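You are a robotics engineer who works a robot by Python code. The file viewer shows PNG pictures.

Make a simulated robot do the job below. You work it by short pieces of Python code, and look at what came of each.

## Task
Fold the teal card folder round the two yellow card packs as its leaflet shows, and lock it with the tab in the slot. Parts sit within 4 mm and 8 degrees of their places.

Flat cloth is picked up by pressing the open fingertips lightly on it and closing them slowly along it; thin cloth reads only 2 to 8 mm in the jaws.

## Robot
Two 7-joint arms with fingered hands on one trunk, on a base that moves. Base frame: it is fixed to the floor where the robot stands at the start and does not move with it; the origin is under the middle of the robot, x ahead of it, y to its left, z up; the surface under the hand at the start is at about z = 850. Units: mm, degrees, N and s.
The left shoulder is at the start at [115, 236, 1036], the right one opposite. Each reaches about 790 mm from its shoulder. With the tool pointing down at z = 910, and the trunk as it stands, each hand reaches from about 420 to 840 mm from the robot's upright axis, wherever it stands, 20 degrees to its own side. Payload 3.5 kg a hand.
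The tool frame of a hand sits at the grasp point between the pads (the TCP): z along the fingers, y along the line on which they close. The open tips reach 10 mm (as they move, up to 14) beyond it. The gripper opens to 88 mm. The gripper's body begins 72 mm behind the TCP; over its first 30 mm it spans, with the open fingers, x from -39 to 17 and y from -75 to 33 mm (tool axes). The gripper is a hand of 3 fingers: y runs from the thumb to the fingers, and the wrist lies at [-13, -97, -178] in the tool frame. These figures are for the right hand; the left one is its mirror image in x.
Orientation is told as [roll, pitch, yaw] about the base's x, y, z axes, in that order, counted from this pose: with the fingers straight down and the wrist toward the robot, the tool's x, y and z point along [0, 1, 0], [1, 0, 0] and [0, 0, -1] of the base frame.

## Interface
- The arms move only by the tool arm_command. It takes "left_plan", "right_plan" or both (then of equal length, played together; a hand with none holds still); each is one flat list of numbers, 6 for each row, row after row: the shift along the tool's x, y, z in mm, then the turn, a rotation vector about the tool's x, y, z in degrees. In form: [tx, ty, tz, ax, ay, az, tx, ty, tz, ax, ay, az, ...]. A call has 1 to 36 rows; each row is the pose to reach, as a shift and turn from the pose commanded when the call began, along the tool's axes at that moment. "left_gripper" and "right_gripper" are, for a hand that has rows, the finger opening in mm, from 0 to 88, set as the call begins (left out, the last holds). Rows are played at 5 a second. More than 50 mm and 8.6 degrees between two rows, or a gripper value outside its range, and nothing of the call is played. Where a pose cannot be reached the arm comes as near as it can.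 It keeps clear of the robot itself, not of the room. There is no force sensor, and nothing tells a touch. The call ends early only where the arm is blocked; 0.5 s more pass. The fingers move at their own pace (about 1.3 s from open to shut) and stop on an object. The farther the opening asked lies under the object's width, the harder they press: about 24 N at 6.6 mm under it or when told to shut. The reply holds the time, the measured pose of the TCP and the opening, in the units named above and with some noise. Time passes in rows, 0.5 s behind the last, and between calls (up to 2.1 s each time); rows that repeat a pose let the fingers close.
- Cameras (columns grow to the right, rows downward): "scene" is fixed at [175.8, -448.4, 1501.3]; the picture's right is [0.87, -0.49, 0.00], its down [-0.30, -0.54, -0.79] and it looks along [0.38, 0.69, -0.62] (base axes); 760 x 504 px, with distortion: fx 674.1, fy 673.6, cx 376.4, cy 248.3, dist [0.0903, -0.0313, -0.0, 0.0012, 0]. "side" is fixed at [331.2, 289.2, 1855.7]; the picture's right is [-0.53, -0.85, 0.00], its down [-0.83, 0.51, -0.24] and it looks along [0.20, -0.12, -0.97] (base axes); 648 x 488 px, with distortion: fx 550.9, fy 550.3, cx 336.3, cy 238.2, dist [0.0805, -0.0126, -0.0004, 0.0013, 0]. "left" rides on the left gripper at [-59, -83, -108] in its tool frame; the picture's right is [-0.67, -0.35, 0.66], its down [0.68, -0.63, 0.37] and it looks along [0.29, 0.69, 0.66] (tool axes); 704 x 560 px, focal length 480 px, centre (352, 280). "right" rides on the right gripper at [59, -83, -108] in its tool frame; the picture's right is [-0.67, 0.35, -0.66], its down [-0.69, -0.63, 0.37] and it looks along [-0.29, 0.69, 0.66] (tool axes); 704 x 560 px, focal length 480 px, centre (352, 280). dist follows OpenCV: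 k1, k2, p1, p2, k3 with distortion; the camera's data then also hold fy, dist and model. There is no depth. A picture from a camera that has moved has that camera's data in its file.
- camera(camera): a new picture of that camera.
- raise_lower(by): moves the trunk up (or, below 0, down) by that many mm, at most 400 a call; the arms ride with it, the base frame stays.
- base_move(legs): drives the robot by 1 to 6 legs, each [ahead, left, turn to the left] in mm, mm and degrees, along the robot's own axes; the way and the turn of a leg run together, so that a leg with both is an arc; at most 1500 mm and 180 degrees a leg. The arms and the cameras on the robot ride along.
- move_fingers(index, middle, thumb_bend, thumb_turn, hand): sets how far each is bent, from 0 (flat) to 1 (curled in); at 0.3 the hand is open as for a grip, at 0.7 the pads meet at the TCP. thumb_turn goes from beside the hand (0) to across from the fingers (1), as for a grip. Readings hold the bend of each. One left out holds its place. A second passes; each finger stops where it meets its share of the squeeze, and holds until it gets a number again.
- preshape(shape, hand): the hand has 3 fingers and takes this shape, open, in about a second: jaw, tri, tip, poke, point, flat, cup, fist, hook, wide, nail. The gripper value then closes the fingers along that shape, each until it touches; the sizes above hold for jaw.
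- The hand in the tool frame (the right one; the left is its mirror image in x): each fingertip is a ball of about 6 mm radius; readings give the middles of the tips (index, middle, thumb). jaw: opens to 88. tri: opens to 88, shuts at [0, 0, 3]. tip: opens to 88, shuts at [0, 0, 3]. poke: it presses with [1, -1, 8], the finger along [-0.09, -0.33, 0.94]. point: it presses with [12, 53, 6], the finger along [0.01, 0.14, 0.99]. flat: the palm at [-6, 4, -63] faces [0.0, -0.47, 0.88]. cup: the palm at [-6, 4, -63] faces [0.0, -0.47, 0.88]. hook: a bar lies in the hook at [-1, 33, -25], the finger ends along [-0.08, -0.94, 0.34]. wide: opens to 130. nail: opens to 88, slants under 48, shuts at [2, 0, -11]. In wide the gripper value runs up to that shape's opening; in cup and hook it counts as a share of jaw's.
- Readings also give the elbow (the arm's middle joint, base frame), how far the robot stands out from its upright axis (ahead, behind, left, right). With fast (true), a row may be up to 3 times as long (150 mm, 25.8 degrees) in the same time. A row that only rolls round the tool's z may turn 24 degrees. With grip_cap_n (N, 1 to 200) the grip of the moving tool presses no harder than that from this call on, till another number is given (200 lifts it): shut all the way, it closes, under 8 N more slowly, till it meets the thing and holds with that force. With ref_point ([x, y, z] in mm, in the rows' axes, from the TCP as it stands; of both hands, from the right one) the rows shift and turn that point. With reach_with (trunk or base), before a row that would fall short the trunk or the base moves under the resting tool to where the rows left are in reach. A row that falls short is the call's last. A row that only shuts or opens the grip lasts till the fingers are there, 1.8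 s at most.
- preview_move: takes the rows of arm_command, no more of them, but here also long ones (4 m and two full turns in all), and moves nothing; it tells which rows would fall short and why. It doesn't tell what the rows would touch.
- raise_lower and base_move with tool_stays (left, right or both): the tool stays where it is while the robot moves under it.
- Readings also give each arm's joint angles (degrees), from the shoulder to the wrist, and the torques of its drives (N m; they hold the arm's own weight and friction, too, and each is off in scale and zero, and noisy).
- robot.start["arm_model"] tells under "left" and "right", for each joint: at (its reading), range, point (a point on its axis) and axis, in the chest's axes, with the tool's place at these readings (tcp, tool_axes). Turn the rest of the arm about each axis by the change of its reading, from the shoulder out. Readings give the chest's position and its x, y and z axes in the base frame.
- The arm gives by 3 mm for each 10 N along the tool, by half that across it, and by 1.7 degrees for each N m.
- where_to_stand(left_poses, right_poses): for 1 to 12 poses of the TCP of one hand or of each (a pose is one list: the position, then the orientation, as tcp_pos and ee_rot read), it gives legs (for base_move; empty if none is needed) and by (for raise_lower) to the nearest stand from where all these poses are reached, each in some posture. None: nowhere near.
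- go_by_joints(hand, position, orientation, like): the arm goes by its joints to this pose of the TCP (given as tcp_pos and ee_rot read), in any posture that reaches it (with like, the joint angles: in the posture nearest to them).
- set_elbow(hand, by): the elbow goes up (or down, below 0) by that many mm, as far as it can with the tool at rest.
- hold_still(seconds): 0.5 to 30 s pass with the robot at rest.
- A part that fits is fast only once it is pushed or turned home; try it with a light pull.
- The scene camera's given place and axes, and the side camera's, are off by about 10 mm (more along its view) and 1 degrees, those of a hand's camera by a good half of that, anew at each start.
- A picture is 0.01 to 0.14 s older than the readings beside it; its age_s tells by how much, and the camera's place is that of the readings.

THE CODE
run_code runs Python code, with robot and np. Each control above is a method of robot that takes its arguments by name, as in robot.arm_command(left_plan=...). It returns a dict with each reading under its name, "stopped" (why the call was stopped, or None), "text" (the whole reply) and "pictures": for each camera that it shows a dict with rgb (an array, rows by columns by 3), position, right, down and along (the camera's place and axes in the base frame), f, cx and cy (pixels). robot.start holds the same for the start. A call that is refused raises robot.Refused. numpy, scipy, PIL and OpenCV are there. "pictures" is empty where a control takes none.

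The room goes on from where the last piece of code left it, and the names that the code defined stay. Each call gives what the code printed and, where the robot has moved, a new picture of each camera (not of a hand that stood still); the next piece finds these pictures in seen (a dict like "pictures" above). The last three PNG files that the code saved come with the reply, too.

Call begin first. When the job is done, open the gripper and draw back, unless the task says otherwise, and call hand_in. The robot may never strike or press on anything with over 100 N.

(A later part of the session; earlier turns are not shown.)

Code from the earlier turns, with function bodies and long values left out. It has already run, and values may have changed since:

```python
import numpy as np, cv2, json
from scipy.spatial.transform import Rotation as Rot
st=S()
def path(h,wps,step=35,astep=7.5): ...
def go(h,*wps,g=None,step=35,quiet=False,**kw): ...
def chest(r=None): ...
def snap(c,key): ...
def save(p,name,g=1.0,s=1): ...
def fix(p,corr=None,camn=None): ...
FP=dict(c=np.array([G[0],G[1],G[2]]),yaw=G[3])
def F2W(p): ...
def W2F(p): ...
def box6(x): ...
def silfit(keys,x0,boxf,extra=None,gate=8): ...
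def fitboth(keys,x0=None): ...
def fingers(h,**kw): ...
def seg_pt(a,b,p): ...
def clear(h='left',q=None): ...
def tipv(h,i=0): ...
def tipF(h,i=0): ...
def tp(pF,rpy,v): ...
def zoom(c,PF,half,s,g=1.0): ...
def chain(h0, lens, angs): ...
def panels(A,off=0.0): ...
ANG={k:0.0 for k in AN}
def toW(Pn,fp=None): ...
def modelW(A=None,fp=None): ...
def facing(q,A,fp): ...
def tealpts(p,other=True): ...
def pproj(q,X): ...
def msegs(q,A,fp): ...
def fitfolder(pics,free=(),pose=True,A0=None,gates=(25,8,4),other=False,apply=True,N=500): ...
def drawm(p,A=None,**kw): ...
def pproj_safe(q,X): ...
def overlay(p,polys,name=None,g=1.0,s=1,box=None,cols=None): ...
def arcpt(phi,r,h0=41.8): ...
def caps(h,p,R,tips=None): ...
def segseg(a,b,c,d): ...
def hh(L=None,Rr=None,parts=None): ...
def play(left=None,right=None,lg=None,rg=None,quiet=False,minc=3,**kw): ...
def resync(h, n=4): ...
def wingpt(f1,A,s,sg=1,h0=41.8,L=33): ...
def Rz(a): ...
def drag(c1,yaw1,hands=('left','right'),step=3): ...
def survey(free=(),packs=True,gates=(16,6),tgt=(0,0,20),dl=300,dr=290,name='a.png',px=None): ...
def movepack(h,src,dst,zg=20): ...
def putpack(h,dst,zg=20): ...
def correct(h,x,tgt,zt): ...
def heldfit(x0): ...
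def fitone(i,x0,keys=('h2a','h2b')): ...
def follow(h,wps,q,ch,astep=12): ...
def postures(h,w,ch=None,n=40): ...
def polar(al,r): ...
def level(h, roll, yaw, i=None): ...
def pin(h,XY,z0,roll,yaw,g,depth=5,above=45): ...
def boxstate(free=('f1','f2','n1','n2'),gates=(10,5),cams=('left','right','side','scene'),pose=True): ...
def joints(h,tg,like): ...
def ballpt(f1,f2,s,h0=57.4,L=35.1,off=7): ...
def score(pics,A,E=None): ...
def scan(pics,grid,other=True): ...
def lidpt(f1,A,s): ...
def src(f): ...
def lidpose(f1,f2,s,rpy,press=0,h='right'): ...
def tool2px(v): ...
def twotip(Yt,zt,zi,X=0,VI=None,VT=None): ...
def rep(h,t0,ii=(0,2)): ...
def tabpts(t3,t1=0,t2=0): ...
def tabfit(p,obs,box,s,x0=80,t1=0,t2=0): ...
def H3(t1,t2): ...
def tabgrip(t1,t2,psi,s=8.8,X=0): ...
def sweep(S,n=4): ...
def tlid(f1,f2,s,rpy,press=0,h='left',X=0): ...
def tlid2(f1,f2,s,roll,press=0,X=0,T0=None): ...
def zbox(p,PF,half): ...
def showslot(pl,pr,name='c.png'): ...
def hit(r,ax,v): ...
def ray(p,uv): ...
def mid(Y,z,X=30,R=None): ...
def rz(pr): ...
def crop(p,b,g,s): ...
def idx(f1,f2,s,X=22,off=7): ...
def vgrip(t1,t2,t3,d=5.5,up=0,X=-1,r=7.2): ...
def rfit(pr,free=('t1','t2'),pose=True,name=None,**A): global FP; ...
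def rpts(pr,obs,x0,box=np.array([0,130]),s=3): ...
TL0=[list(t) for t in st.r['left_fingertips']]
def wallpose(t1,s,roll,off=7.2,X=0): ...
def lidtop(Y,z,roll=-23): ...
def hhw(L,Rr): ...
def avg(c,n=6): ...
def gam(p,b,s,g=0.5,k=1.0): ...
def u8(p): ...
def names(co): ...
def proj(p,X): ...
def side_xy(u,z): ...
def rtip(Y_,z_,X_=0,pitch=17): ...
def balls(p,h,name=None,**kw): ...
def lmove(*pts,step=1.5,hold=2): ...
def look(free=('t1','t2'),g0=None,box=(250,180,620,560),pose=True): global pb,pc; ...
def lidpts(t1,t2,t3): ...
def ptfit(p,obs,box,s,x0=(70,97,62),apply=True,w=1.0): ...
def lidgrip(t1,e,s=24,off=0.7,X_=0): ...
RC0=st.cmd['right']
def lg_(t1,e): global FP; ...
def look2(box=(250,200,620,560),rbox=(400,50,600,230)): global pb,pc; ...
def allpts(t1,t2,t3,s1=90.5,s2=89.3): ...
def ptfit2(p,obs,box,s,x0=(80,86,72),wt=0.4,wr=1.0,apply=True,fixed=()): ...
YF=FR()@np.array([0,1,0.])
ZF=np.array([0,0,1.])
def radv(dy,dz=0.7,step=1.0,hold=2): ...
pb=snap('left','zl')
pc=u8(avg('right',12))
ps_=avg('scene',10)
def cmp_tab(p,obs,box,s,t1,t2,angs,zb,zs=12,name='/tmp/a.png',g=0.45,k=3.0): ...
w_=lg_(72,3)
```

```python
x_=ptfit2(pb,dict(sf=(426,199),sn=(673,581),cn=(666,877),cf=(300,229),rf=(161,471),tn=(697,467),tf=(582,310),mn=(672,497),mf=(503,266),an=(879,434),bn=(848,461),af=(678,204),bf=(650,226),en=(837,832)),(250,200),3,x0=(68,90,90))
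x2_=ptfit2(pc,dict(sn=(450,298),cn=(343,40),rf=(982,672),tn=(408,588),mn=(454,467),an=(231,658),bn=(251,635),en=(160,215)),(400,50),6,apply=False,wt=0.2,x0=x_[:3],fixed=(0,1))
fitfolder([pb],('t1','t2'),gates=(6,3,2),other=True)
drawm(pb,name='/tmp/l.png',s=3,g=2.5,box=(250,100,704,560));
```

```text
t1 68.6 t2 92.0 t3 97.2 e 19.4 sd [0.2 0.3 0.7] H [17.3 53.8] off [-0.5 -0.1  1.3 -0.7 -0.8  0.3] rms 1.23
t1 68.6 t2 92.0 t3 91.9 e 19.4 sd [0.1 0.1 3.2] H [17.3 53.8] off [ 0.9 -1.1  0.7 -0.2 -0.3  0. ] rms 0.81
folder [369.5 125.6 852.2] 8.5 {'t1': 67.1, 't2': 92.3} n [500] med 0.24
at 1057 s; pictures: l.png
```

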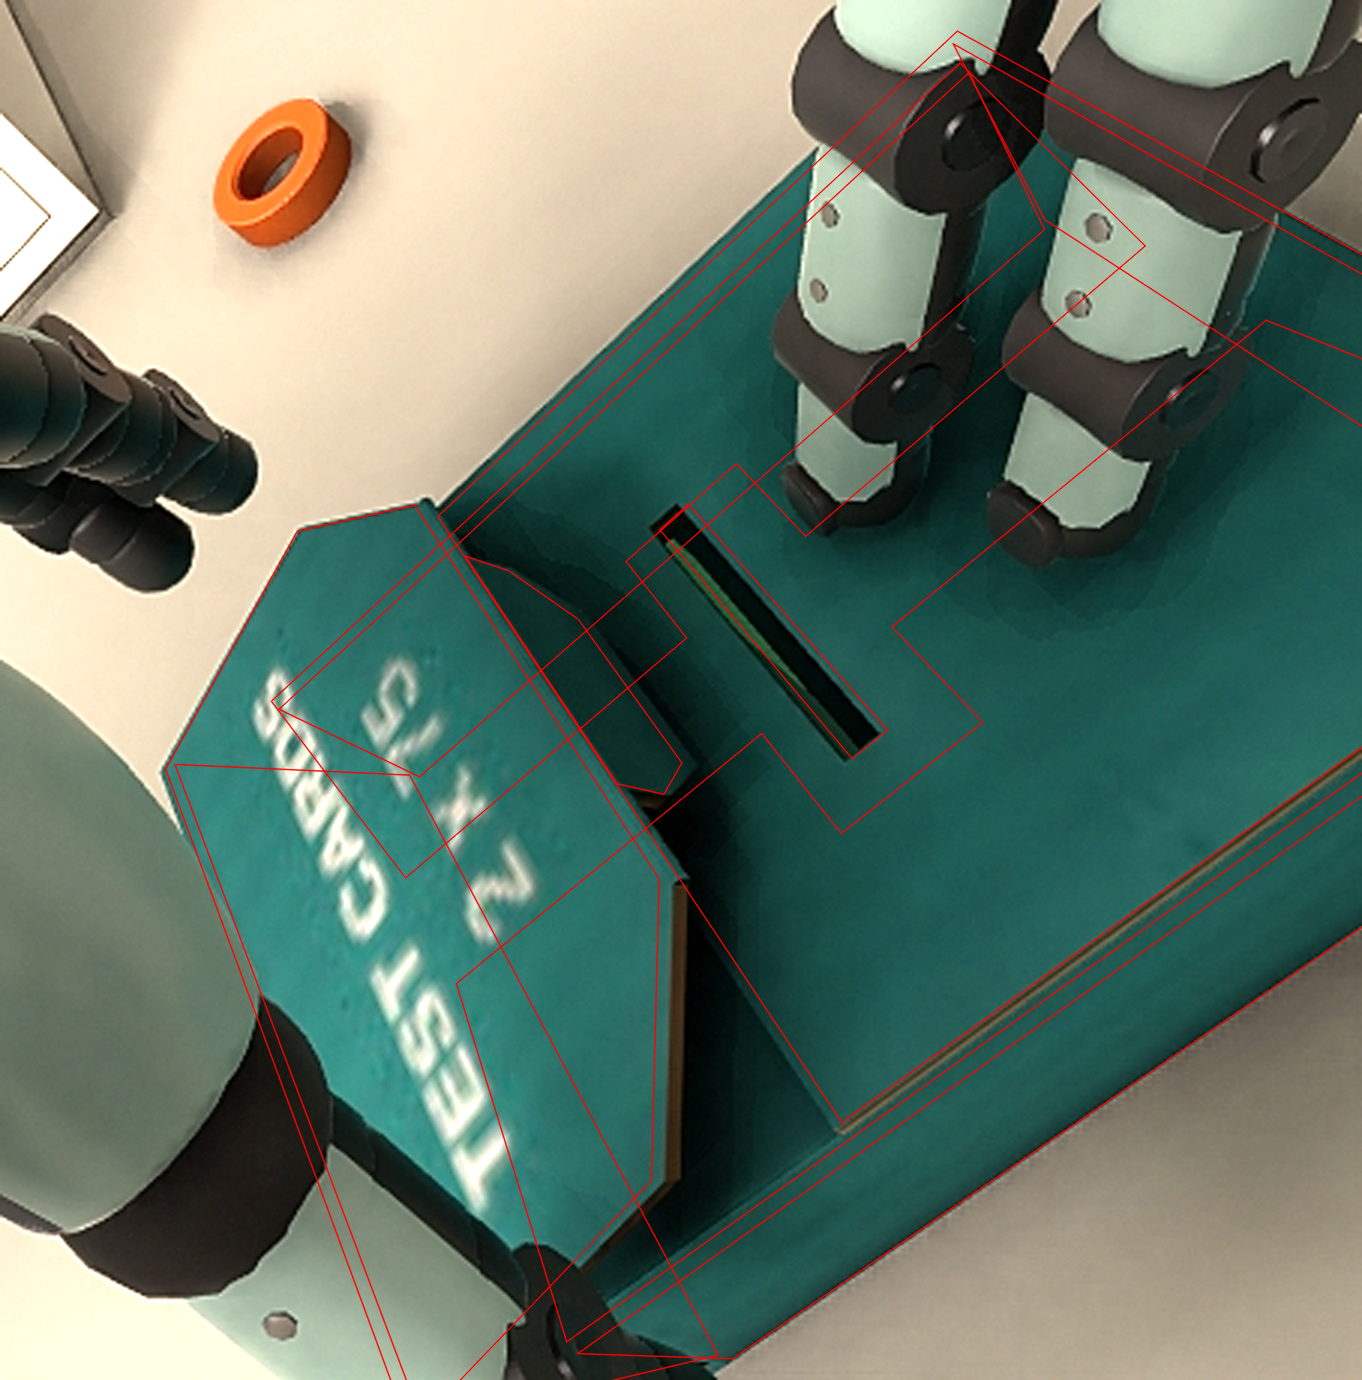

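```python
print(TL0)
FP['c']=np.array([369.3,126.1,852.2]);FP['yaw']=8.4
p_,R_=st.cmd['left']
wA=wallpose(68,29,-30,off=16);wB=wallpose(89,29,-30)
print([W2F(wA[0]+wA[1]@np.array(t_)).round(1) for t_ in TL0],[W2F(wB[0]+wB[1]@np.array(t_)).round(1) for t_ in TL0])
ch=chest();fl_=follow('left',[(p_+[0,0,40],R_),(wA[0]+[0,0,55],wA[1]),wA,wB],np.array(st.r['left_joint angles']),ch);print(fl_,[clear('left',q_) for q_,_ in fl_],hh(wB))
go('left',(p_+[0,0,40],R_,15),(wA[0]+[0,0,58],wA[1],15),quiet=True)
st.r=robot.preshape(shape='jaw',hand='left');play(left=[st.cmd['left']]*6,lg=48,quiet=True);print(st.r['left_fingertips'])
```

```text
[[-4.5, 28.8, 2.7], [9.1, 30.8, 4.0], [-0.2, -30.3, 3.0]]
[array([29.6, 83.3, 20.3]), array([30.7, 94.5, 12.3]), array([-29.6,  82.9,  19.5])] [array([29.6, 65.1, 29. ]), array([30.9, 76.4, 21.1]), array([-29.6,  65.1,  26.7])]
[([90, 46, -75, 107, 78, -92, 112], np.float64(0.0)), ([72, 61, -64, 113, 68, -61, 107], np.float64(0.0)), ([66, 58, -65, 110, 59, -57, 106], np.float64(0.0)), ([67, 56, -65, 111, 57, -59, 109], np.float64(0.0))] [129, 103, 85, 92] (82, 'th', 'mid')
[[-5.3, 30.3, 4.6], [9.2, 30.3, 4.6], [0.7, -30.4, 2.0]]
at 1062 s; pictures: scene, left, side
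```

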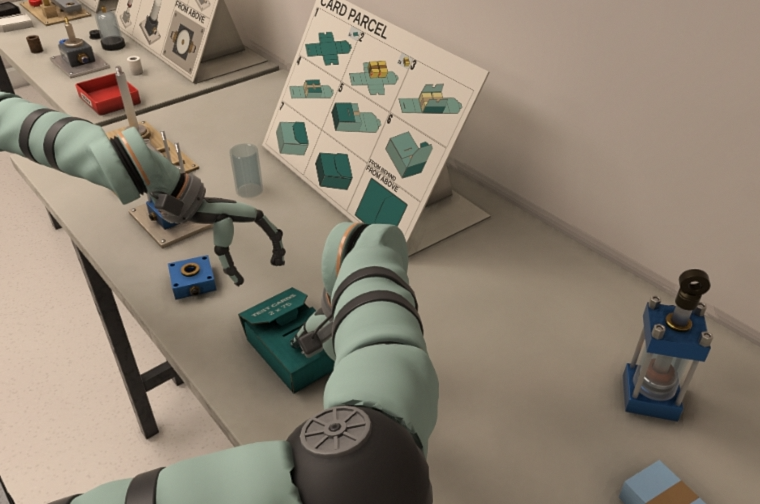

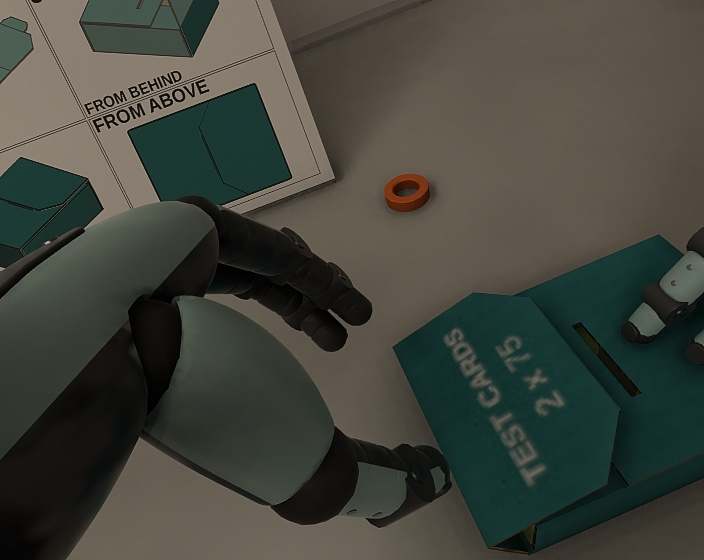

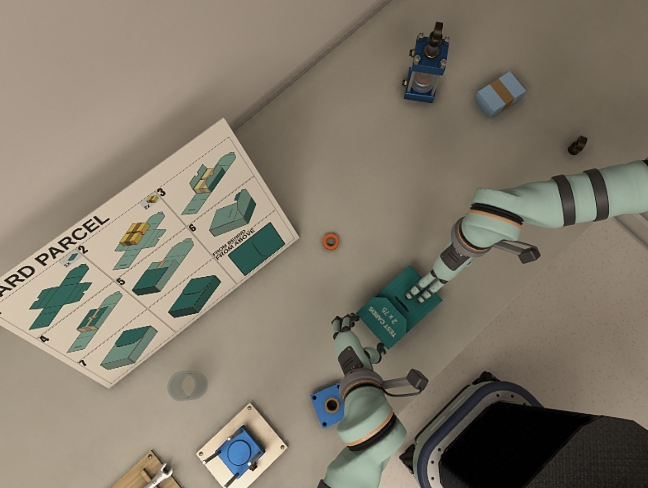

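```python
pb=snap('left','zl');fitfolder([pb],('t1','t2'),gates=(6,3,2),other=True,apply=False)
go('left',wallpose(68,29,-30,off=14)+(10,),quiet=True)
def wmove(*ts,s=29,step=1.5,hold=2):
    ps_=path('left',[wallpose(t_,s,-30)+(step,) for t_ in ts]);return play(left=ps_+[ps_[-1]]*hold,quiet=True)
t0L=np.array(st.r['left_joint torques'])
wmove(68,75,82,step=2);rep('left',t0L,(0,2))
look2(box=(330,180,704,560))
```

```text
folder [368.8 126.6 852.2] 8.9 {'t1': 64.8, 't2': 96.7} n [500] med 0.18
[[28.7, 68.7, 27.9], [-31.5, 68.8, 25.5]] [ 0.9 -0.5 -0.   0.4  0.1  0.3 -0. ]
gap 47.4 t 1065.7
at 1066 s; pictures: scene, left, side, l.png, a.png
```

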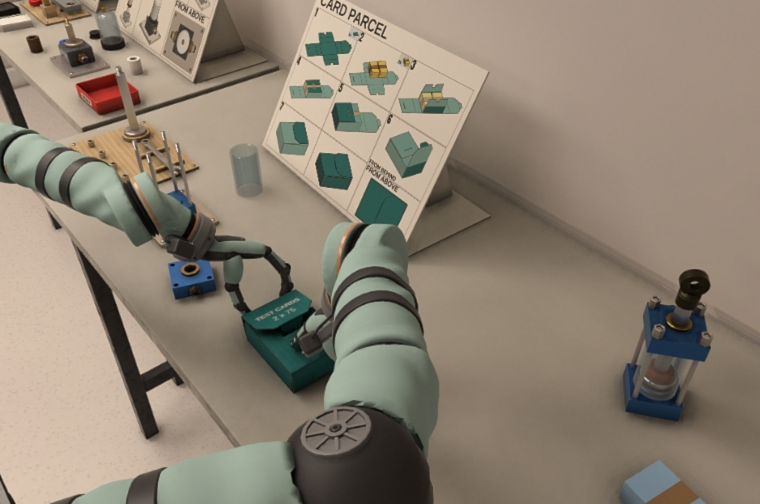

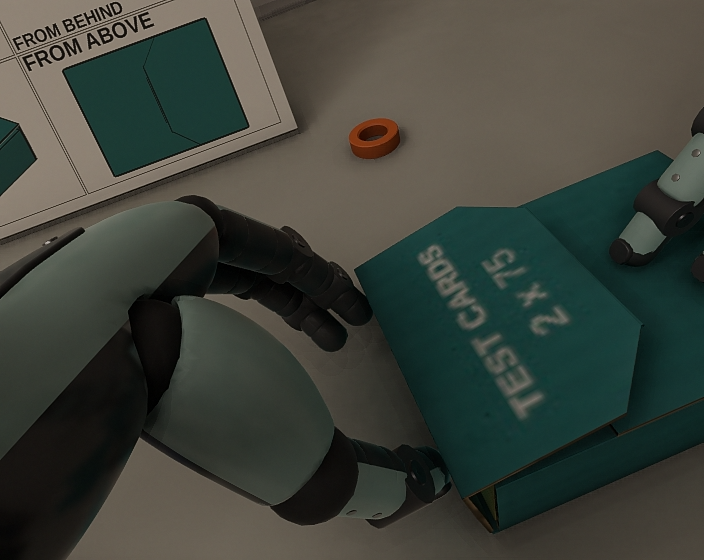

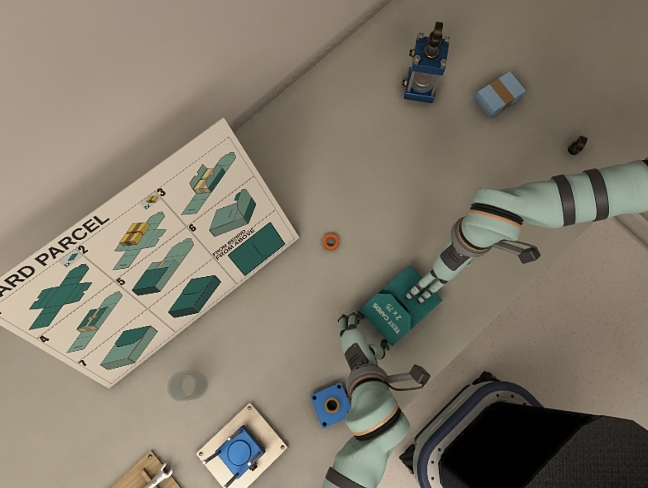

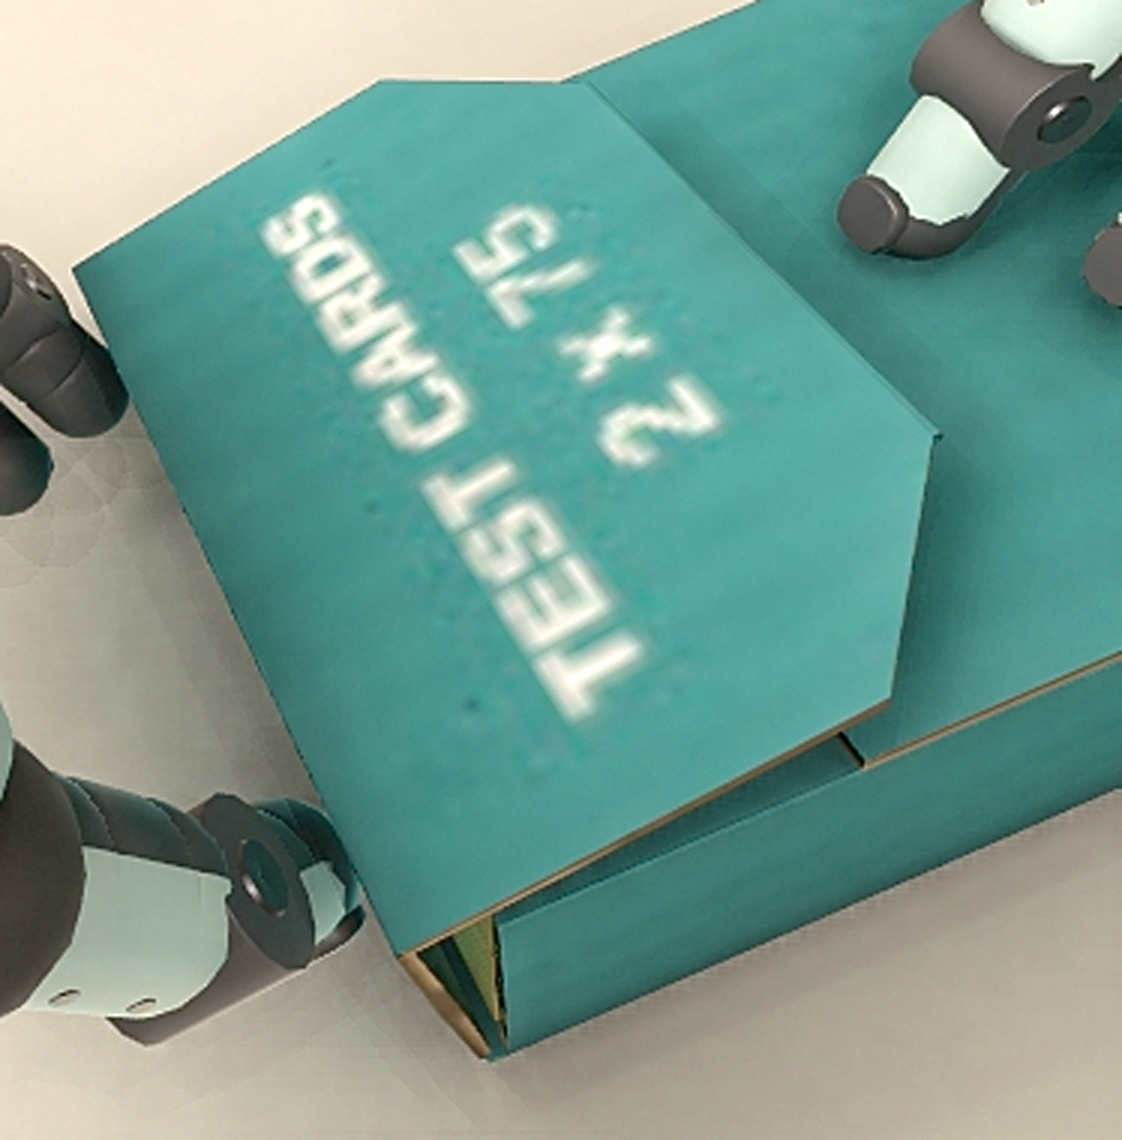

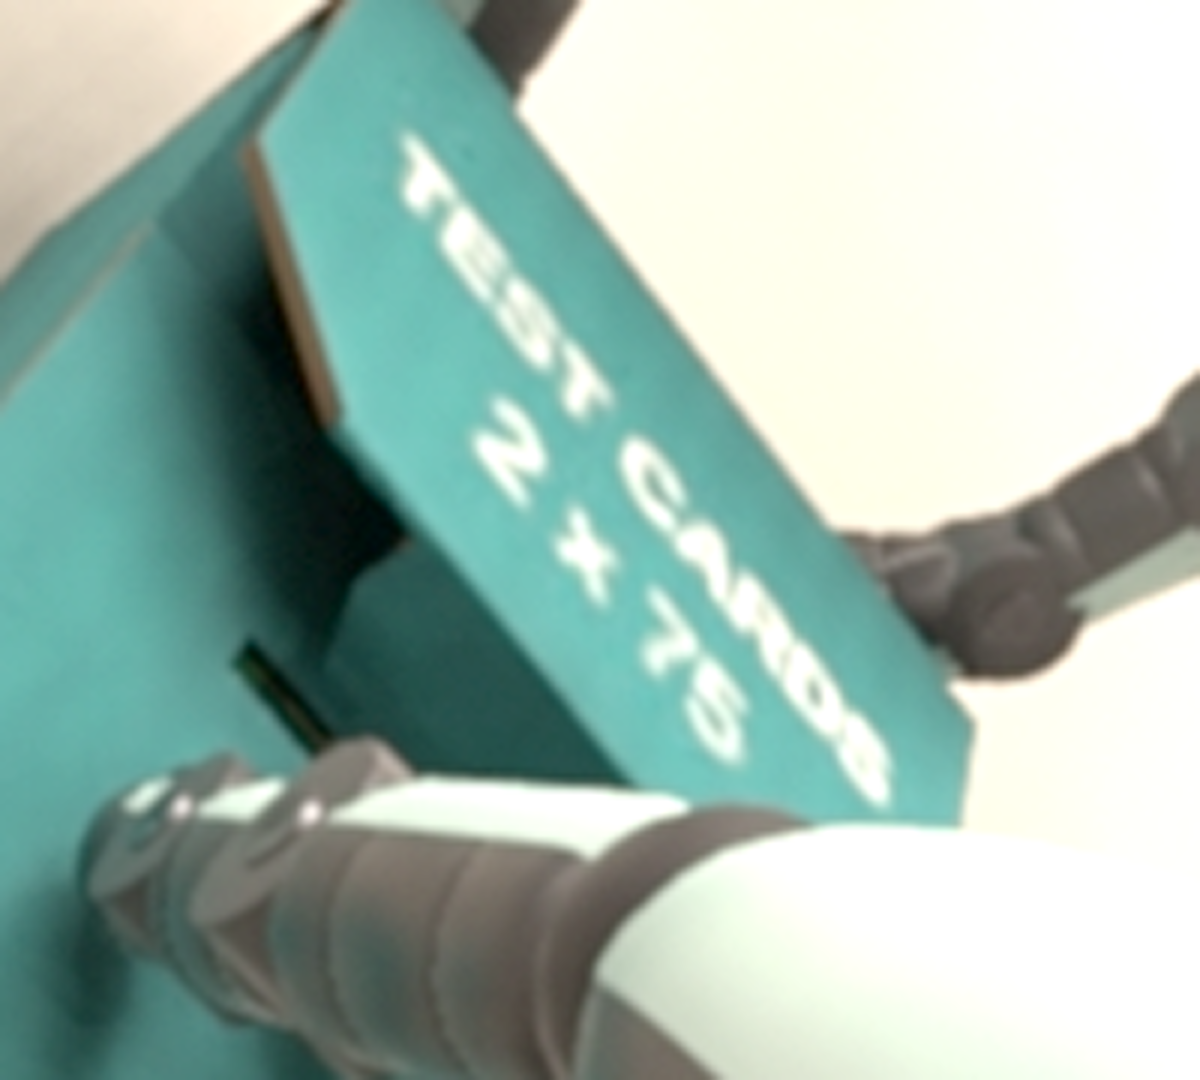

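```python
ims=[]
for t_ in (85,87,88.5):
    wmove(t_,step=0.8,hold=2);ims.append(gam(avg('right',4),(420,80,560,200),4.5,0.55,2.2))
rep('left',t0L,(0,2))
look2(box=(330,180,704,560));save(np.hstack(ims),'/tmp/s.png')
```

```text
[[30.7, 65.0, 28.9], [-30.6, 65.6, 26.6]] [ 0.1 -0.  -0.1  0.4  0.1  0.2 -0. ]
gap 47.7 t 1068.4
at 1068 s; pictures: scene, left, side, l.png, a.png, s.png
```

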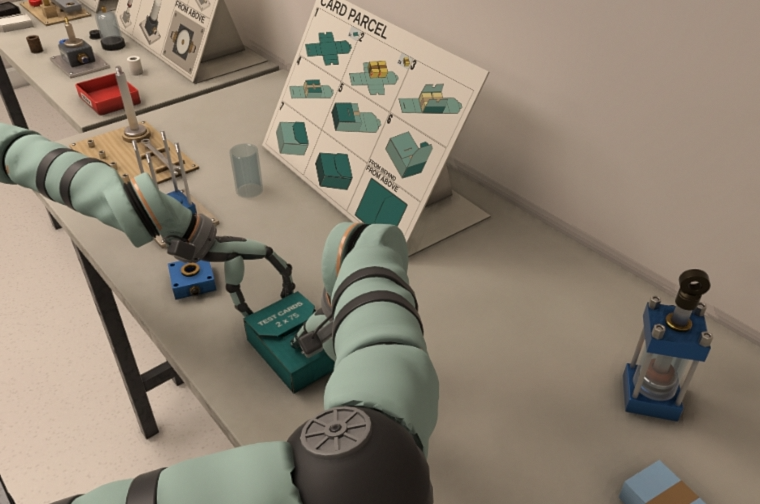

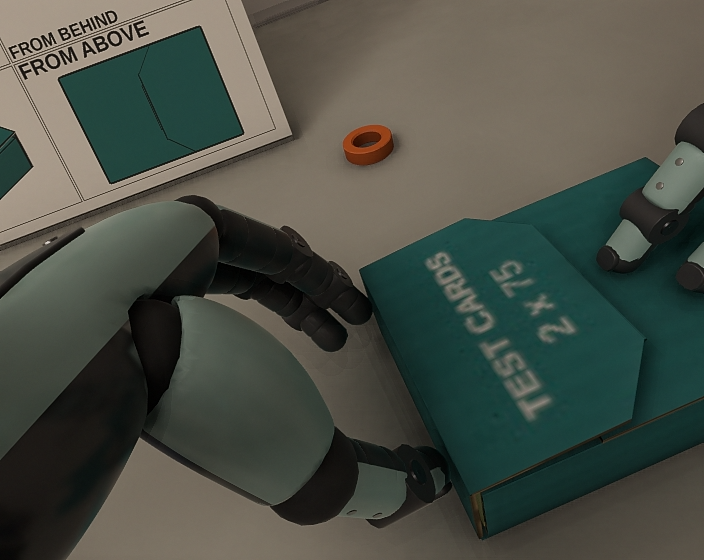

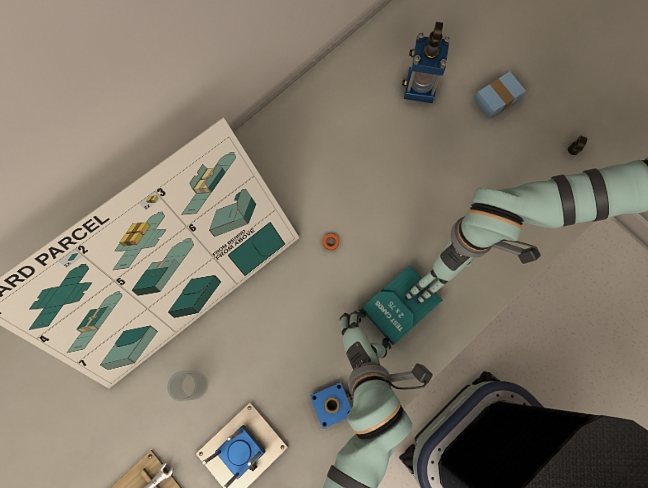

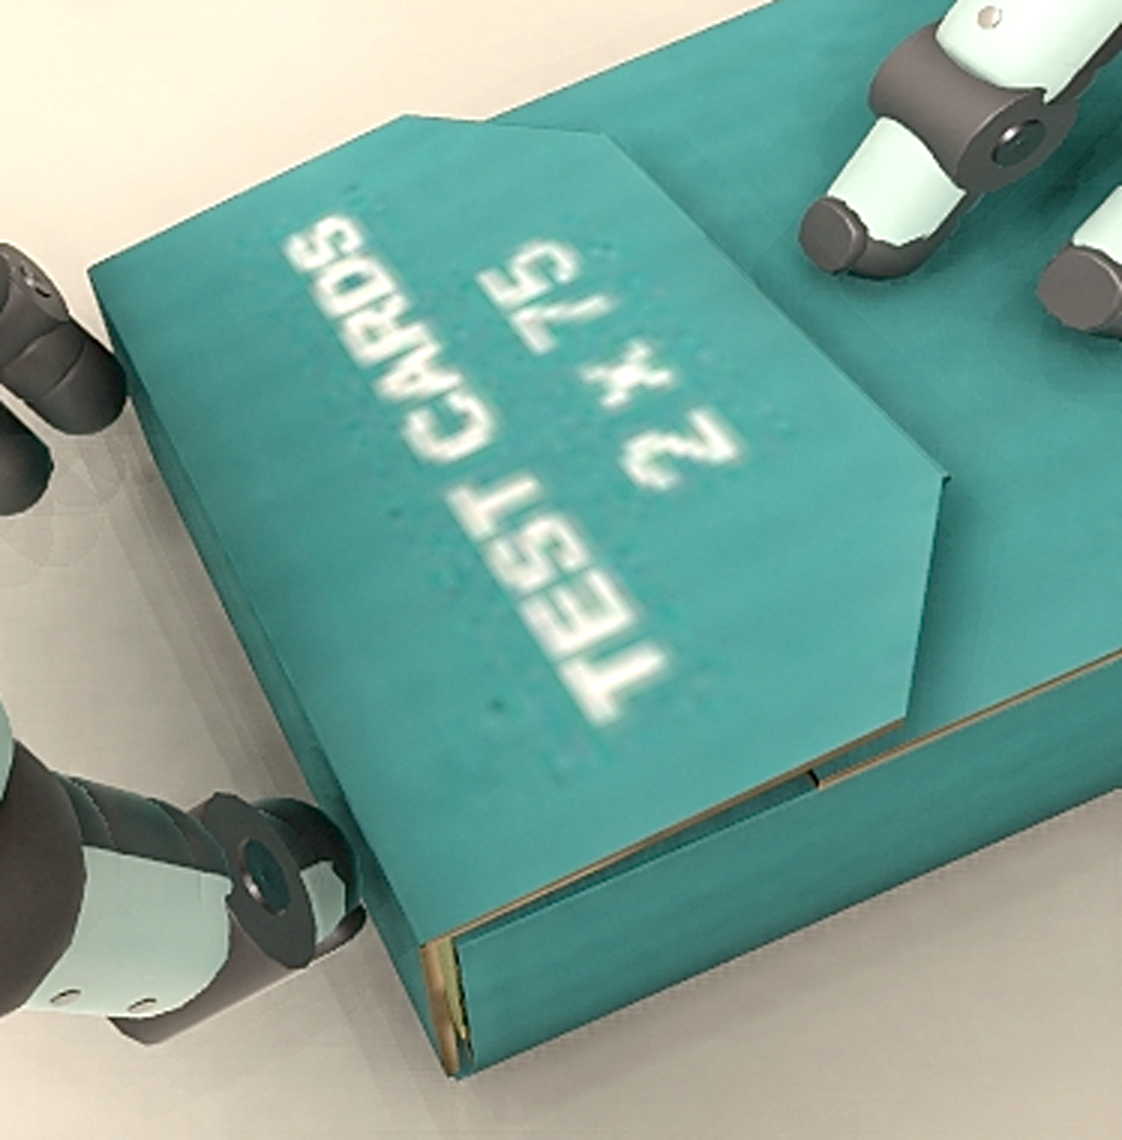

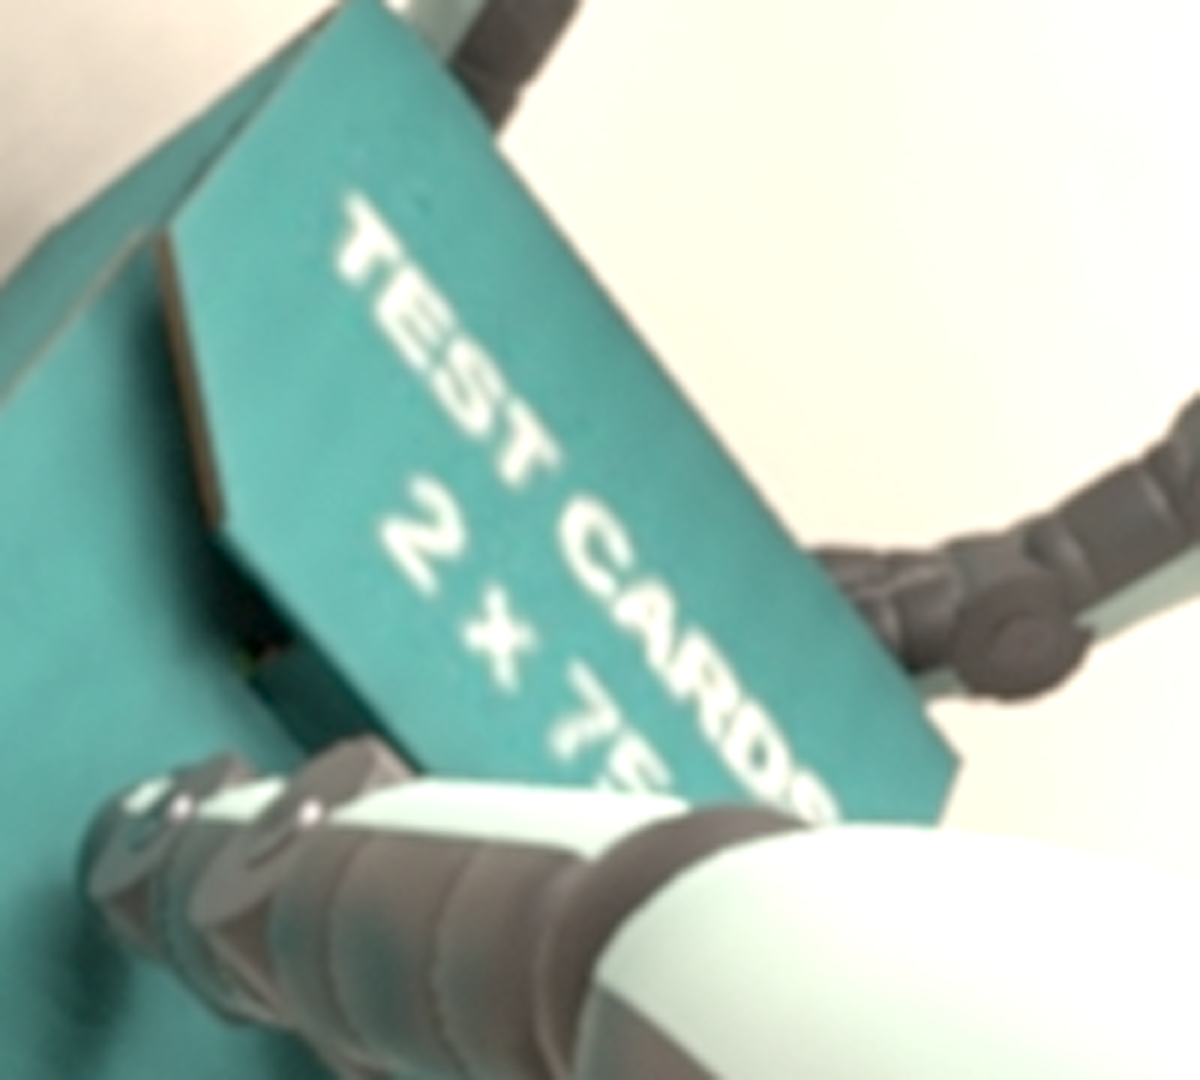

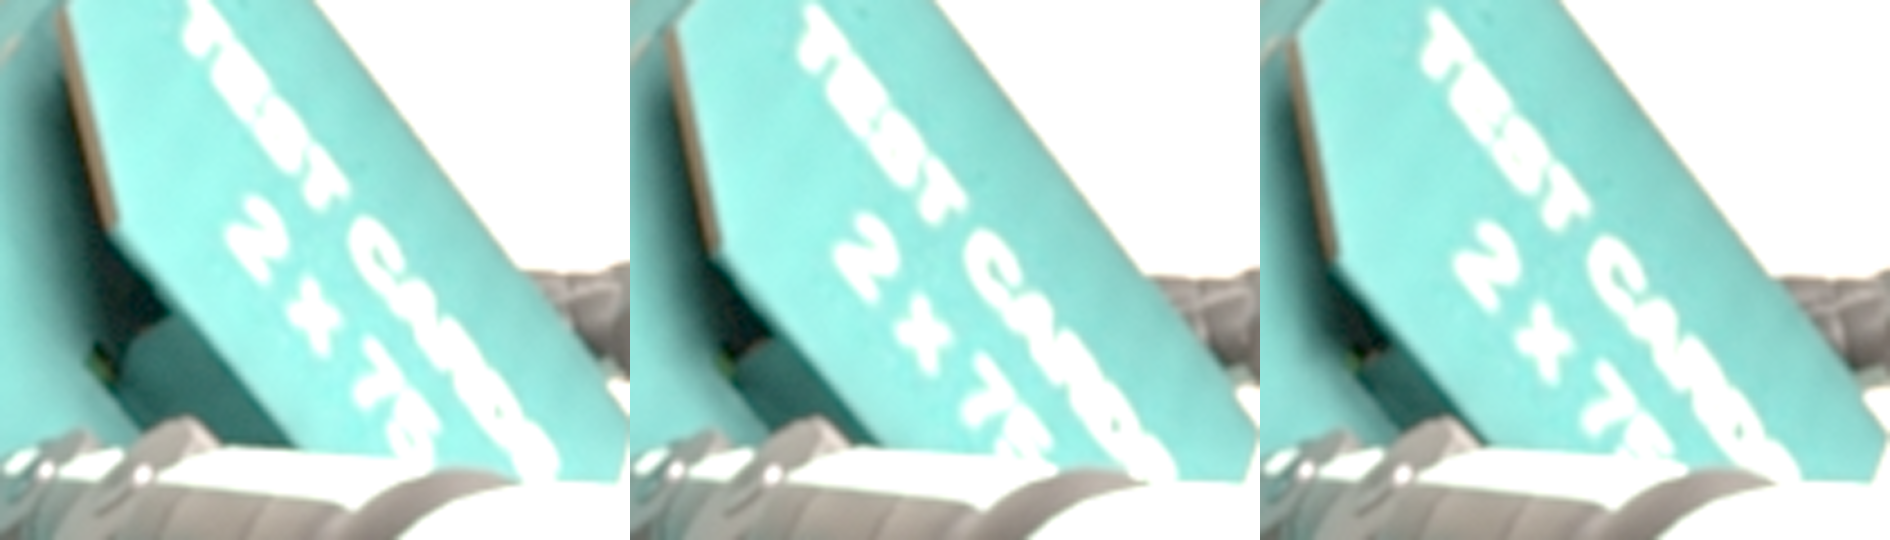

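```python
ANG.update(t1=90,t2=84);fitfolder([pb],('t1','t2'),gates=(6,3,2),other=True,apply=False)
def rp(dy,dz,step): return (RC0[0]+dy*YF+dz*ZF,RC0[1],step)
print(hh(None,rp(27,1,1)[:2]))
go('right',rp(-1,4,4),rp(2,15,6),rp(27,15,9),quiet=True)
ims=[gam(avg('right',3),(360,100,560,300),3,0.6,2.0)]
t0R=np.array(st.r['right_joint torques'])
go('right',rp(27,8,3.5),rp(27,0.8,1.5),quiet=True);play(right=[st.cmd['right']]*2,quiet=True);rep('right',t0R,(0,1))
look2(box=(330,180,704,560),rbox=(330,70,560,300));ims.append(gam(pc,(360,100,560,300),3,0.6,2.0));save(np.hstack(ims),'/tmp/s.png')
```

```text
folder [369.6 126.6 852.2] 9.0 {'t1': 89.9, 't2': 86.4} n [500] med 0.17
(45, 'idx', 'mid')
[[-15.7, 0.4, 47.2], [2.1, 7.7, 42.1]] [-1.6 -1.2 -1.4  0.3  0.   0.  -0. ]
gap 47.9 t 1072.1
at 1072 s; pictures: scene, right, side, l.png, a.png, s.png
```

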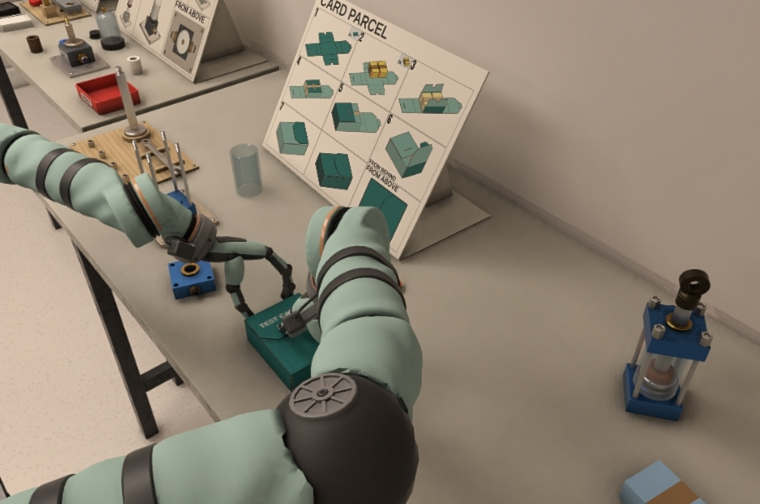

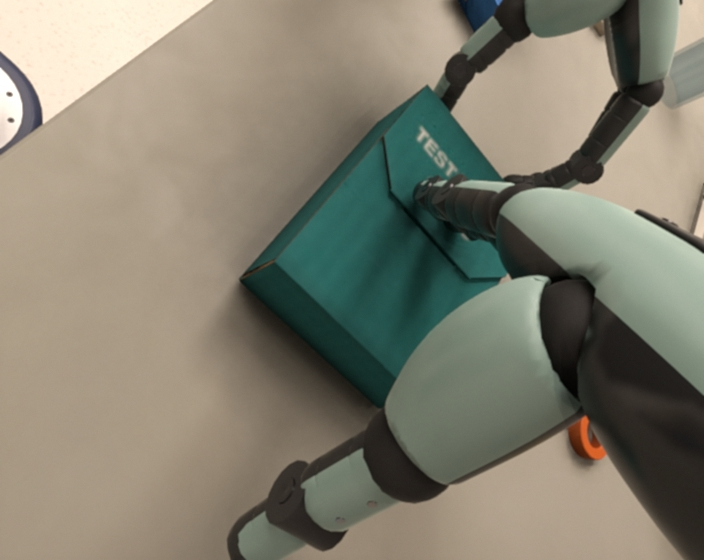

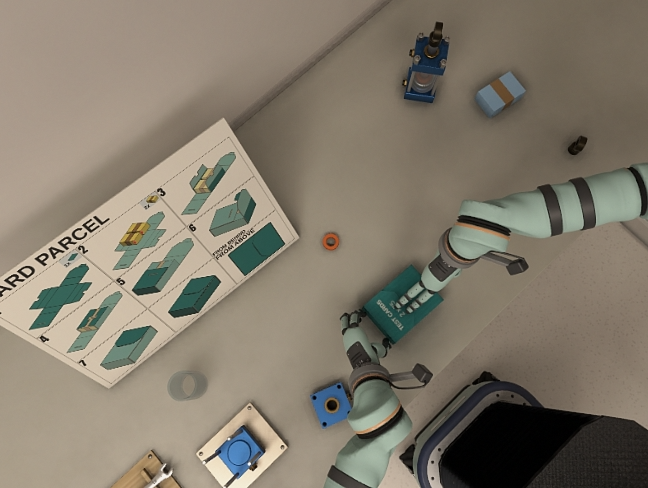

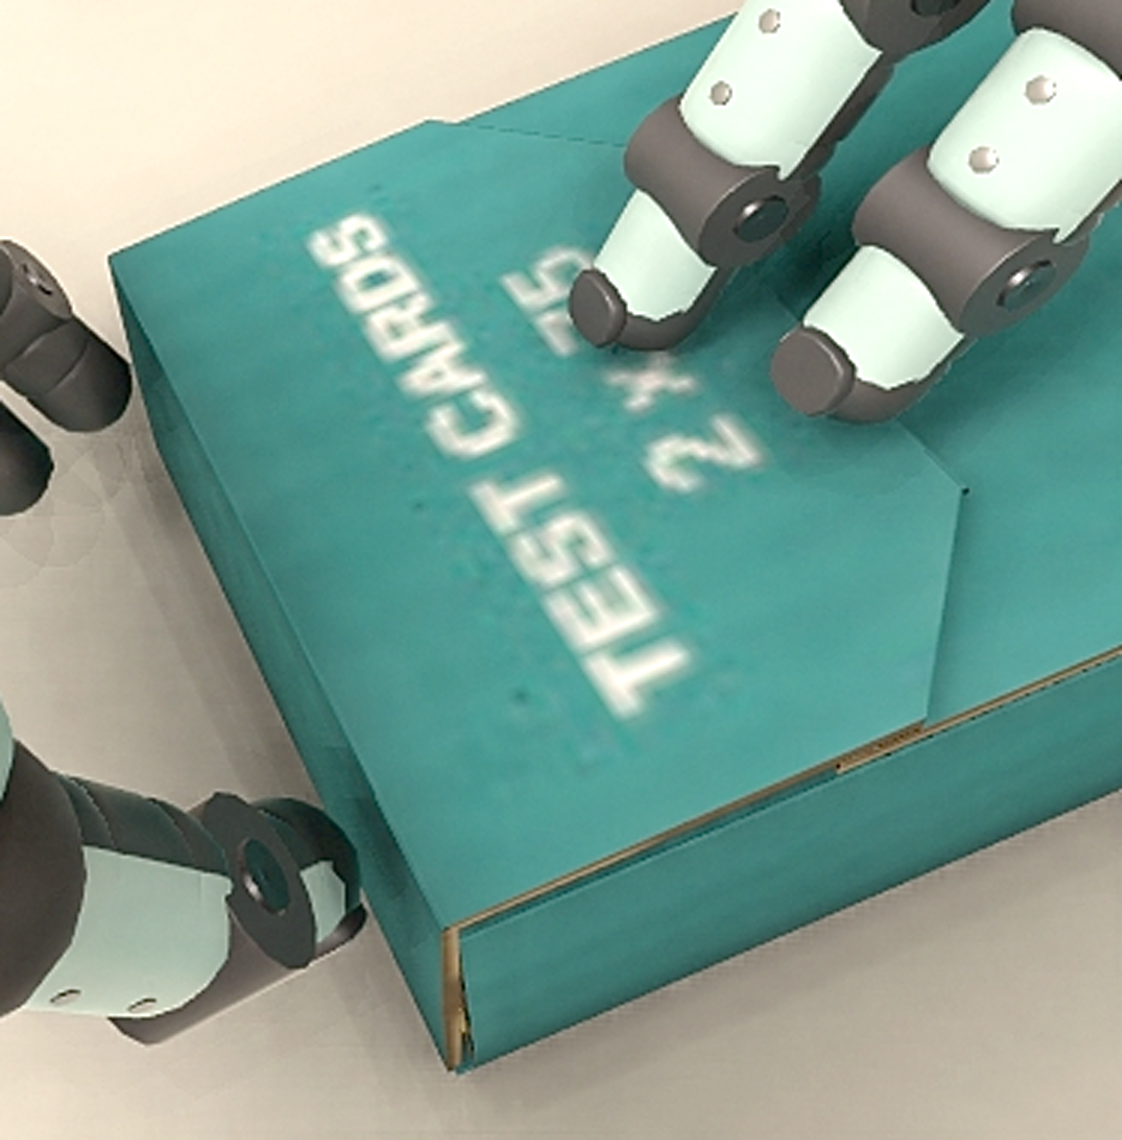

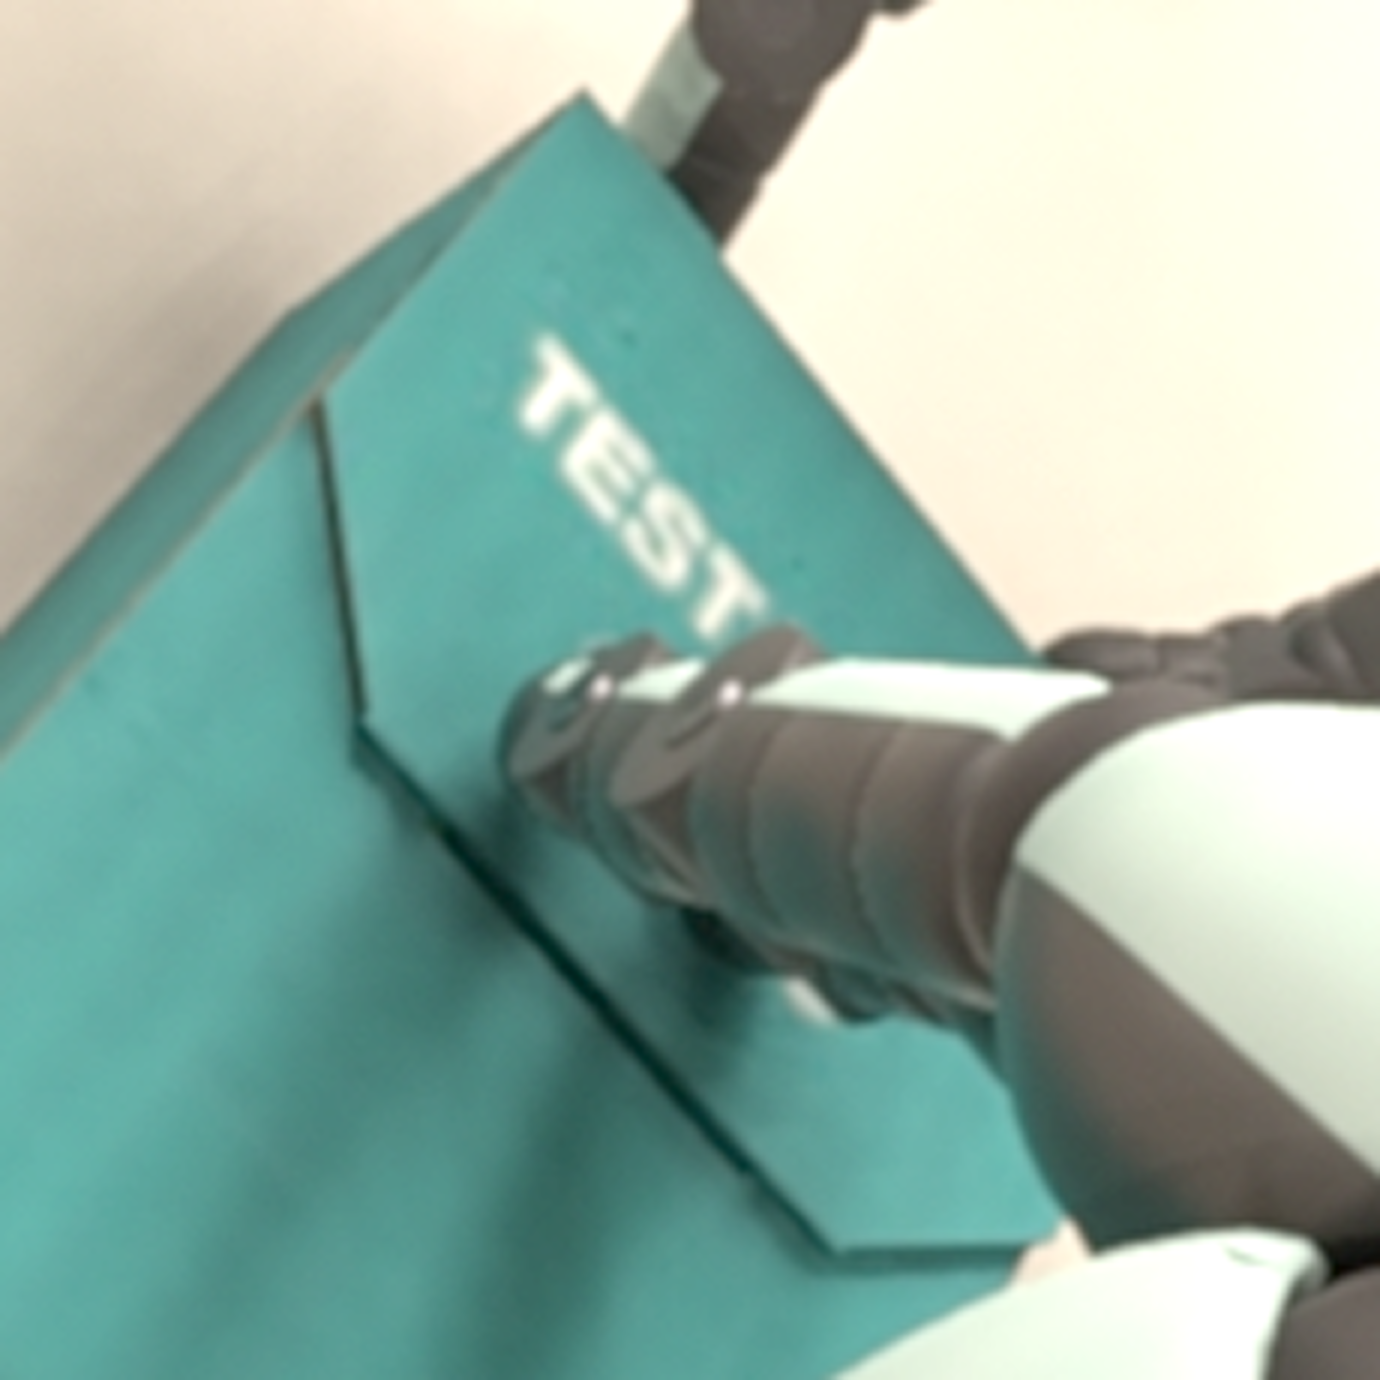

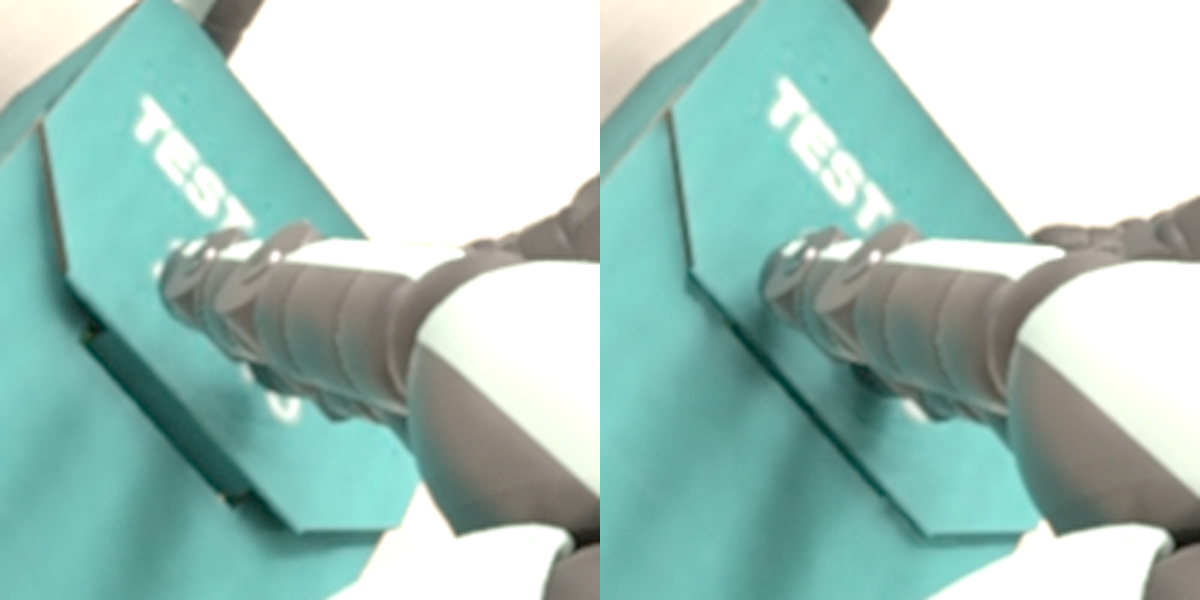

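```python
st.r=robot.hold_still(seconds=20)
go('left',wallpose(88.5,29,-30,off=18)+(3,),quiet=True)
go('right',rp(28,4,1),rp(28,16,4),quiet=True);play(right=[st.cmd['right']]*3,quiet=True)
look2(box=(330,180,704,560),rbox=(330,70,560,320))
```

```text
gap 47.9 t 1095.7
at 1096 s; pictures: scene, right, left, side, l.png, a.png
```

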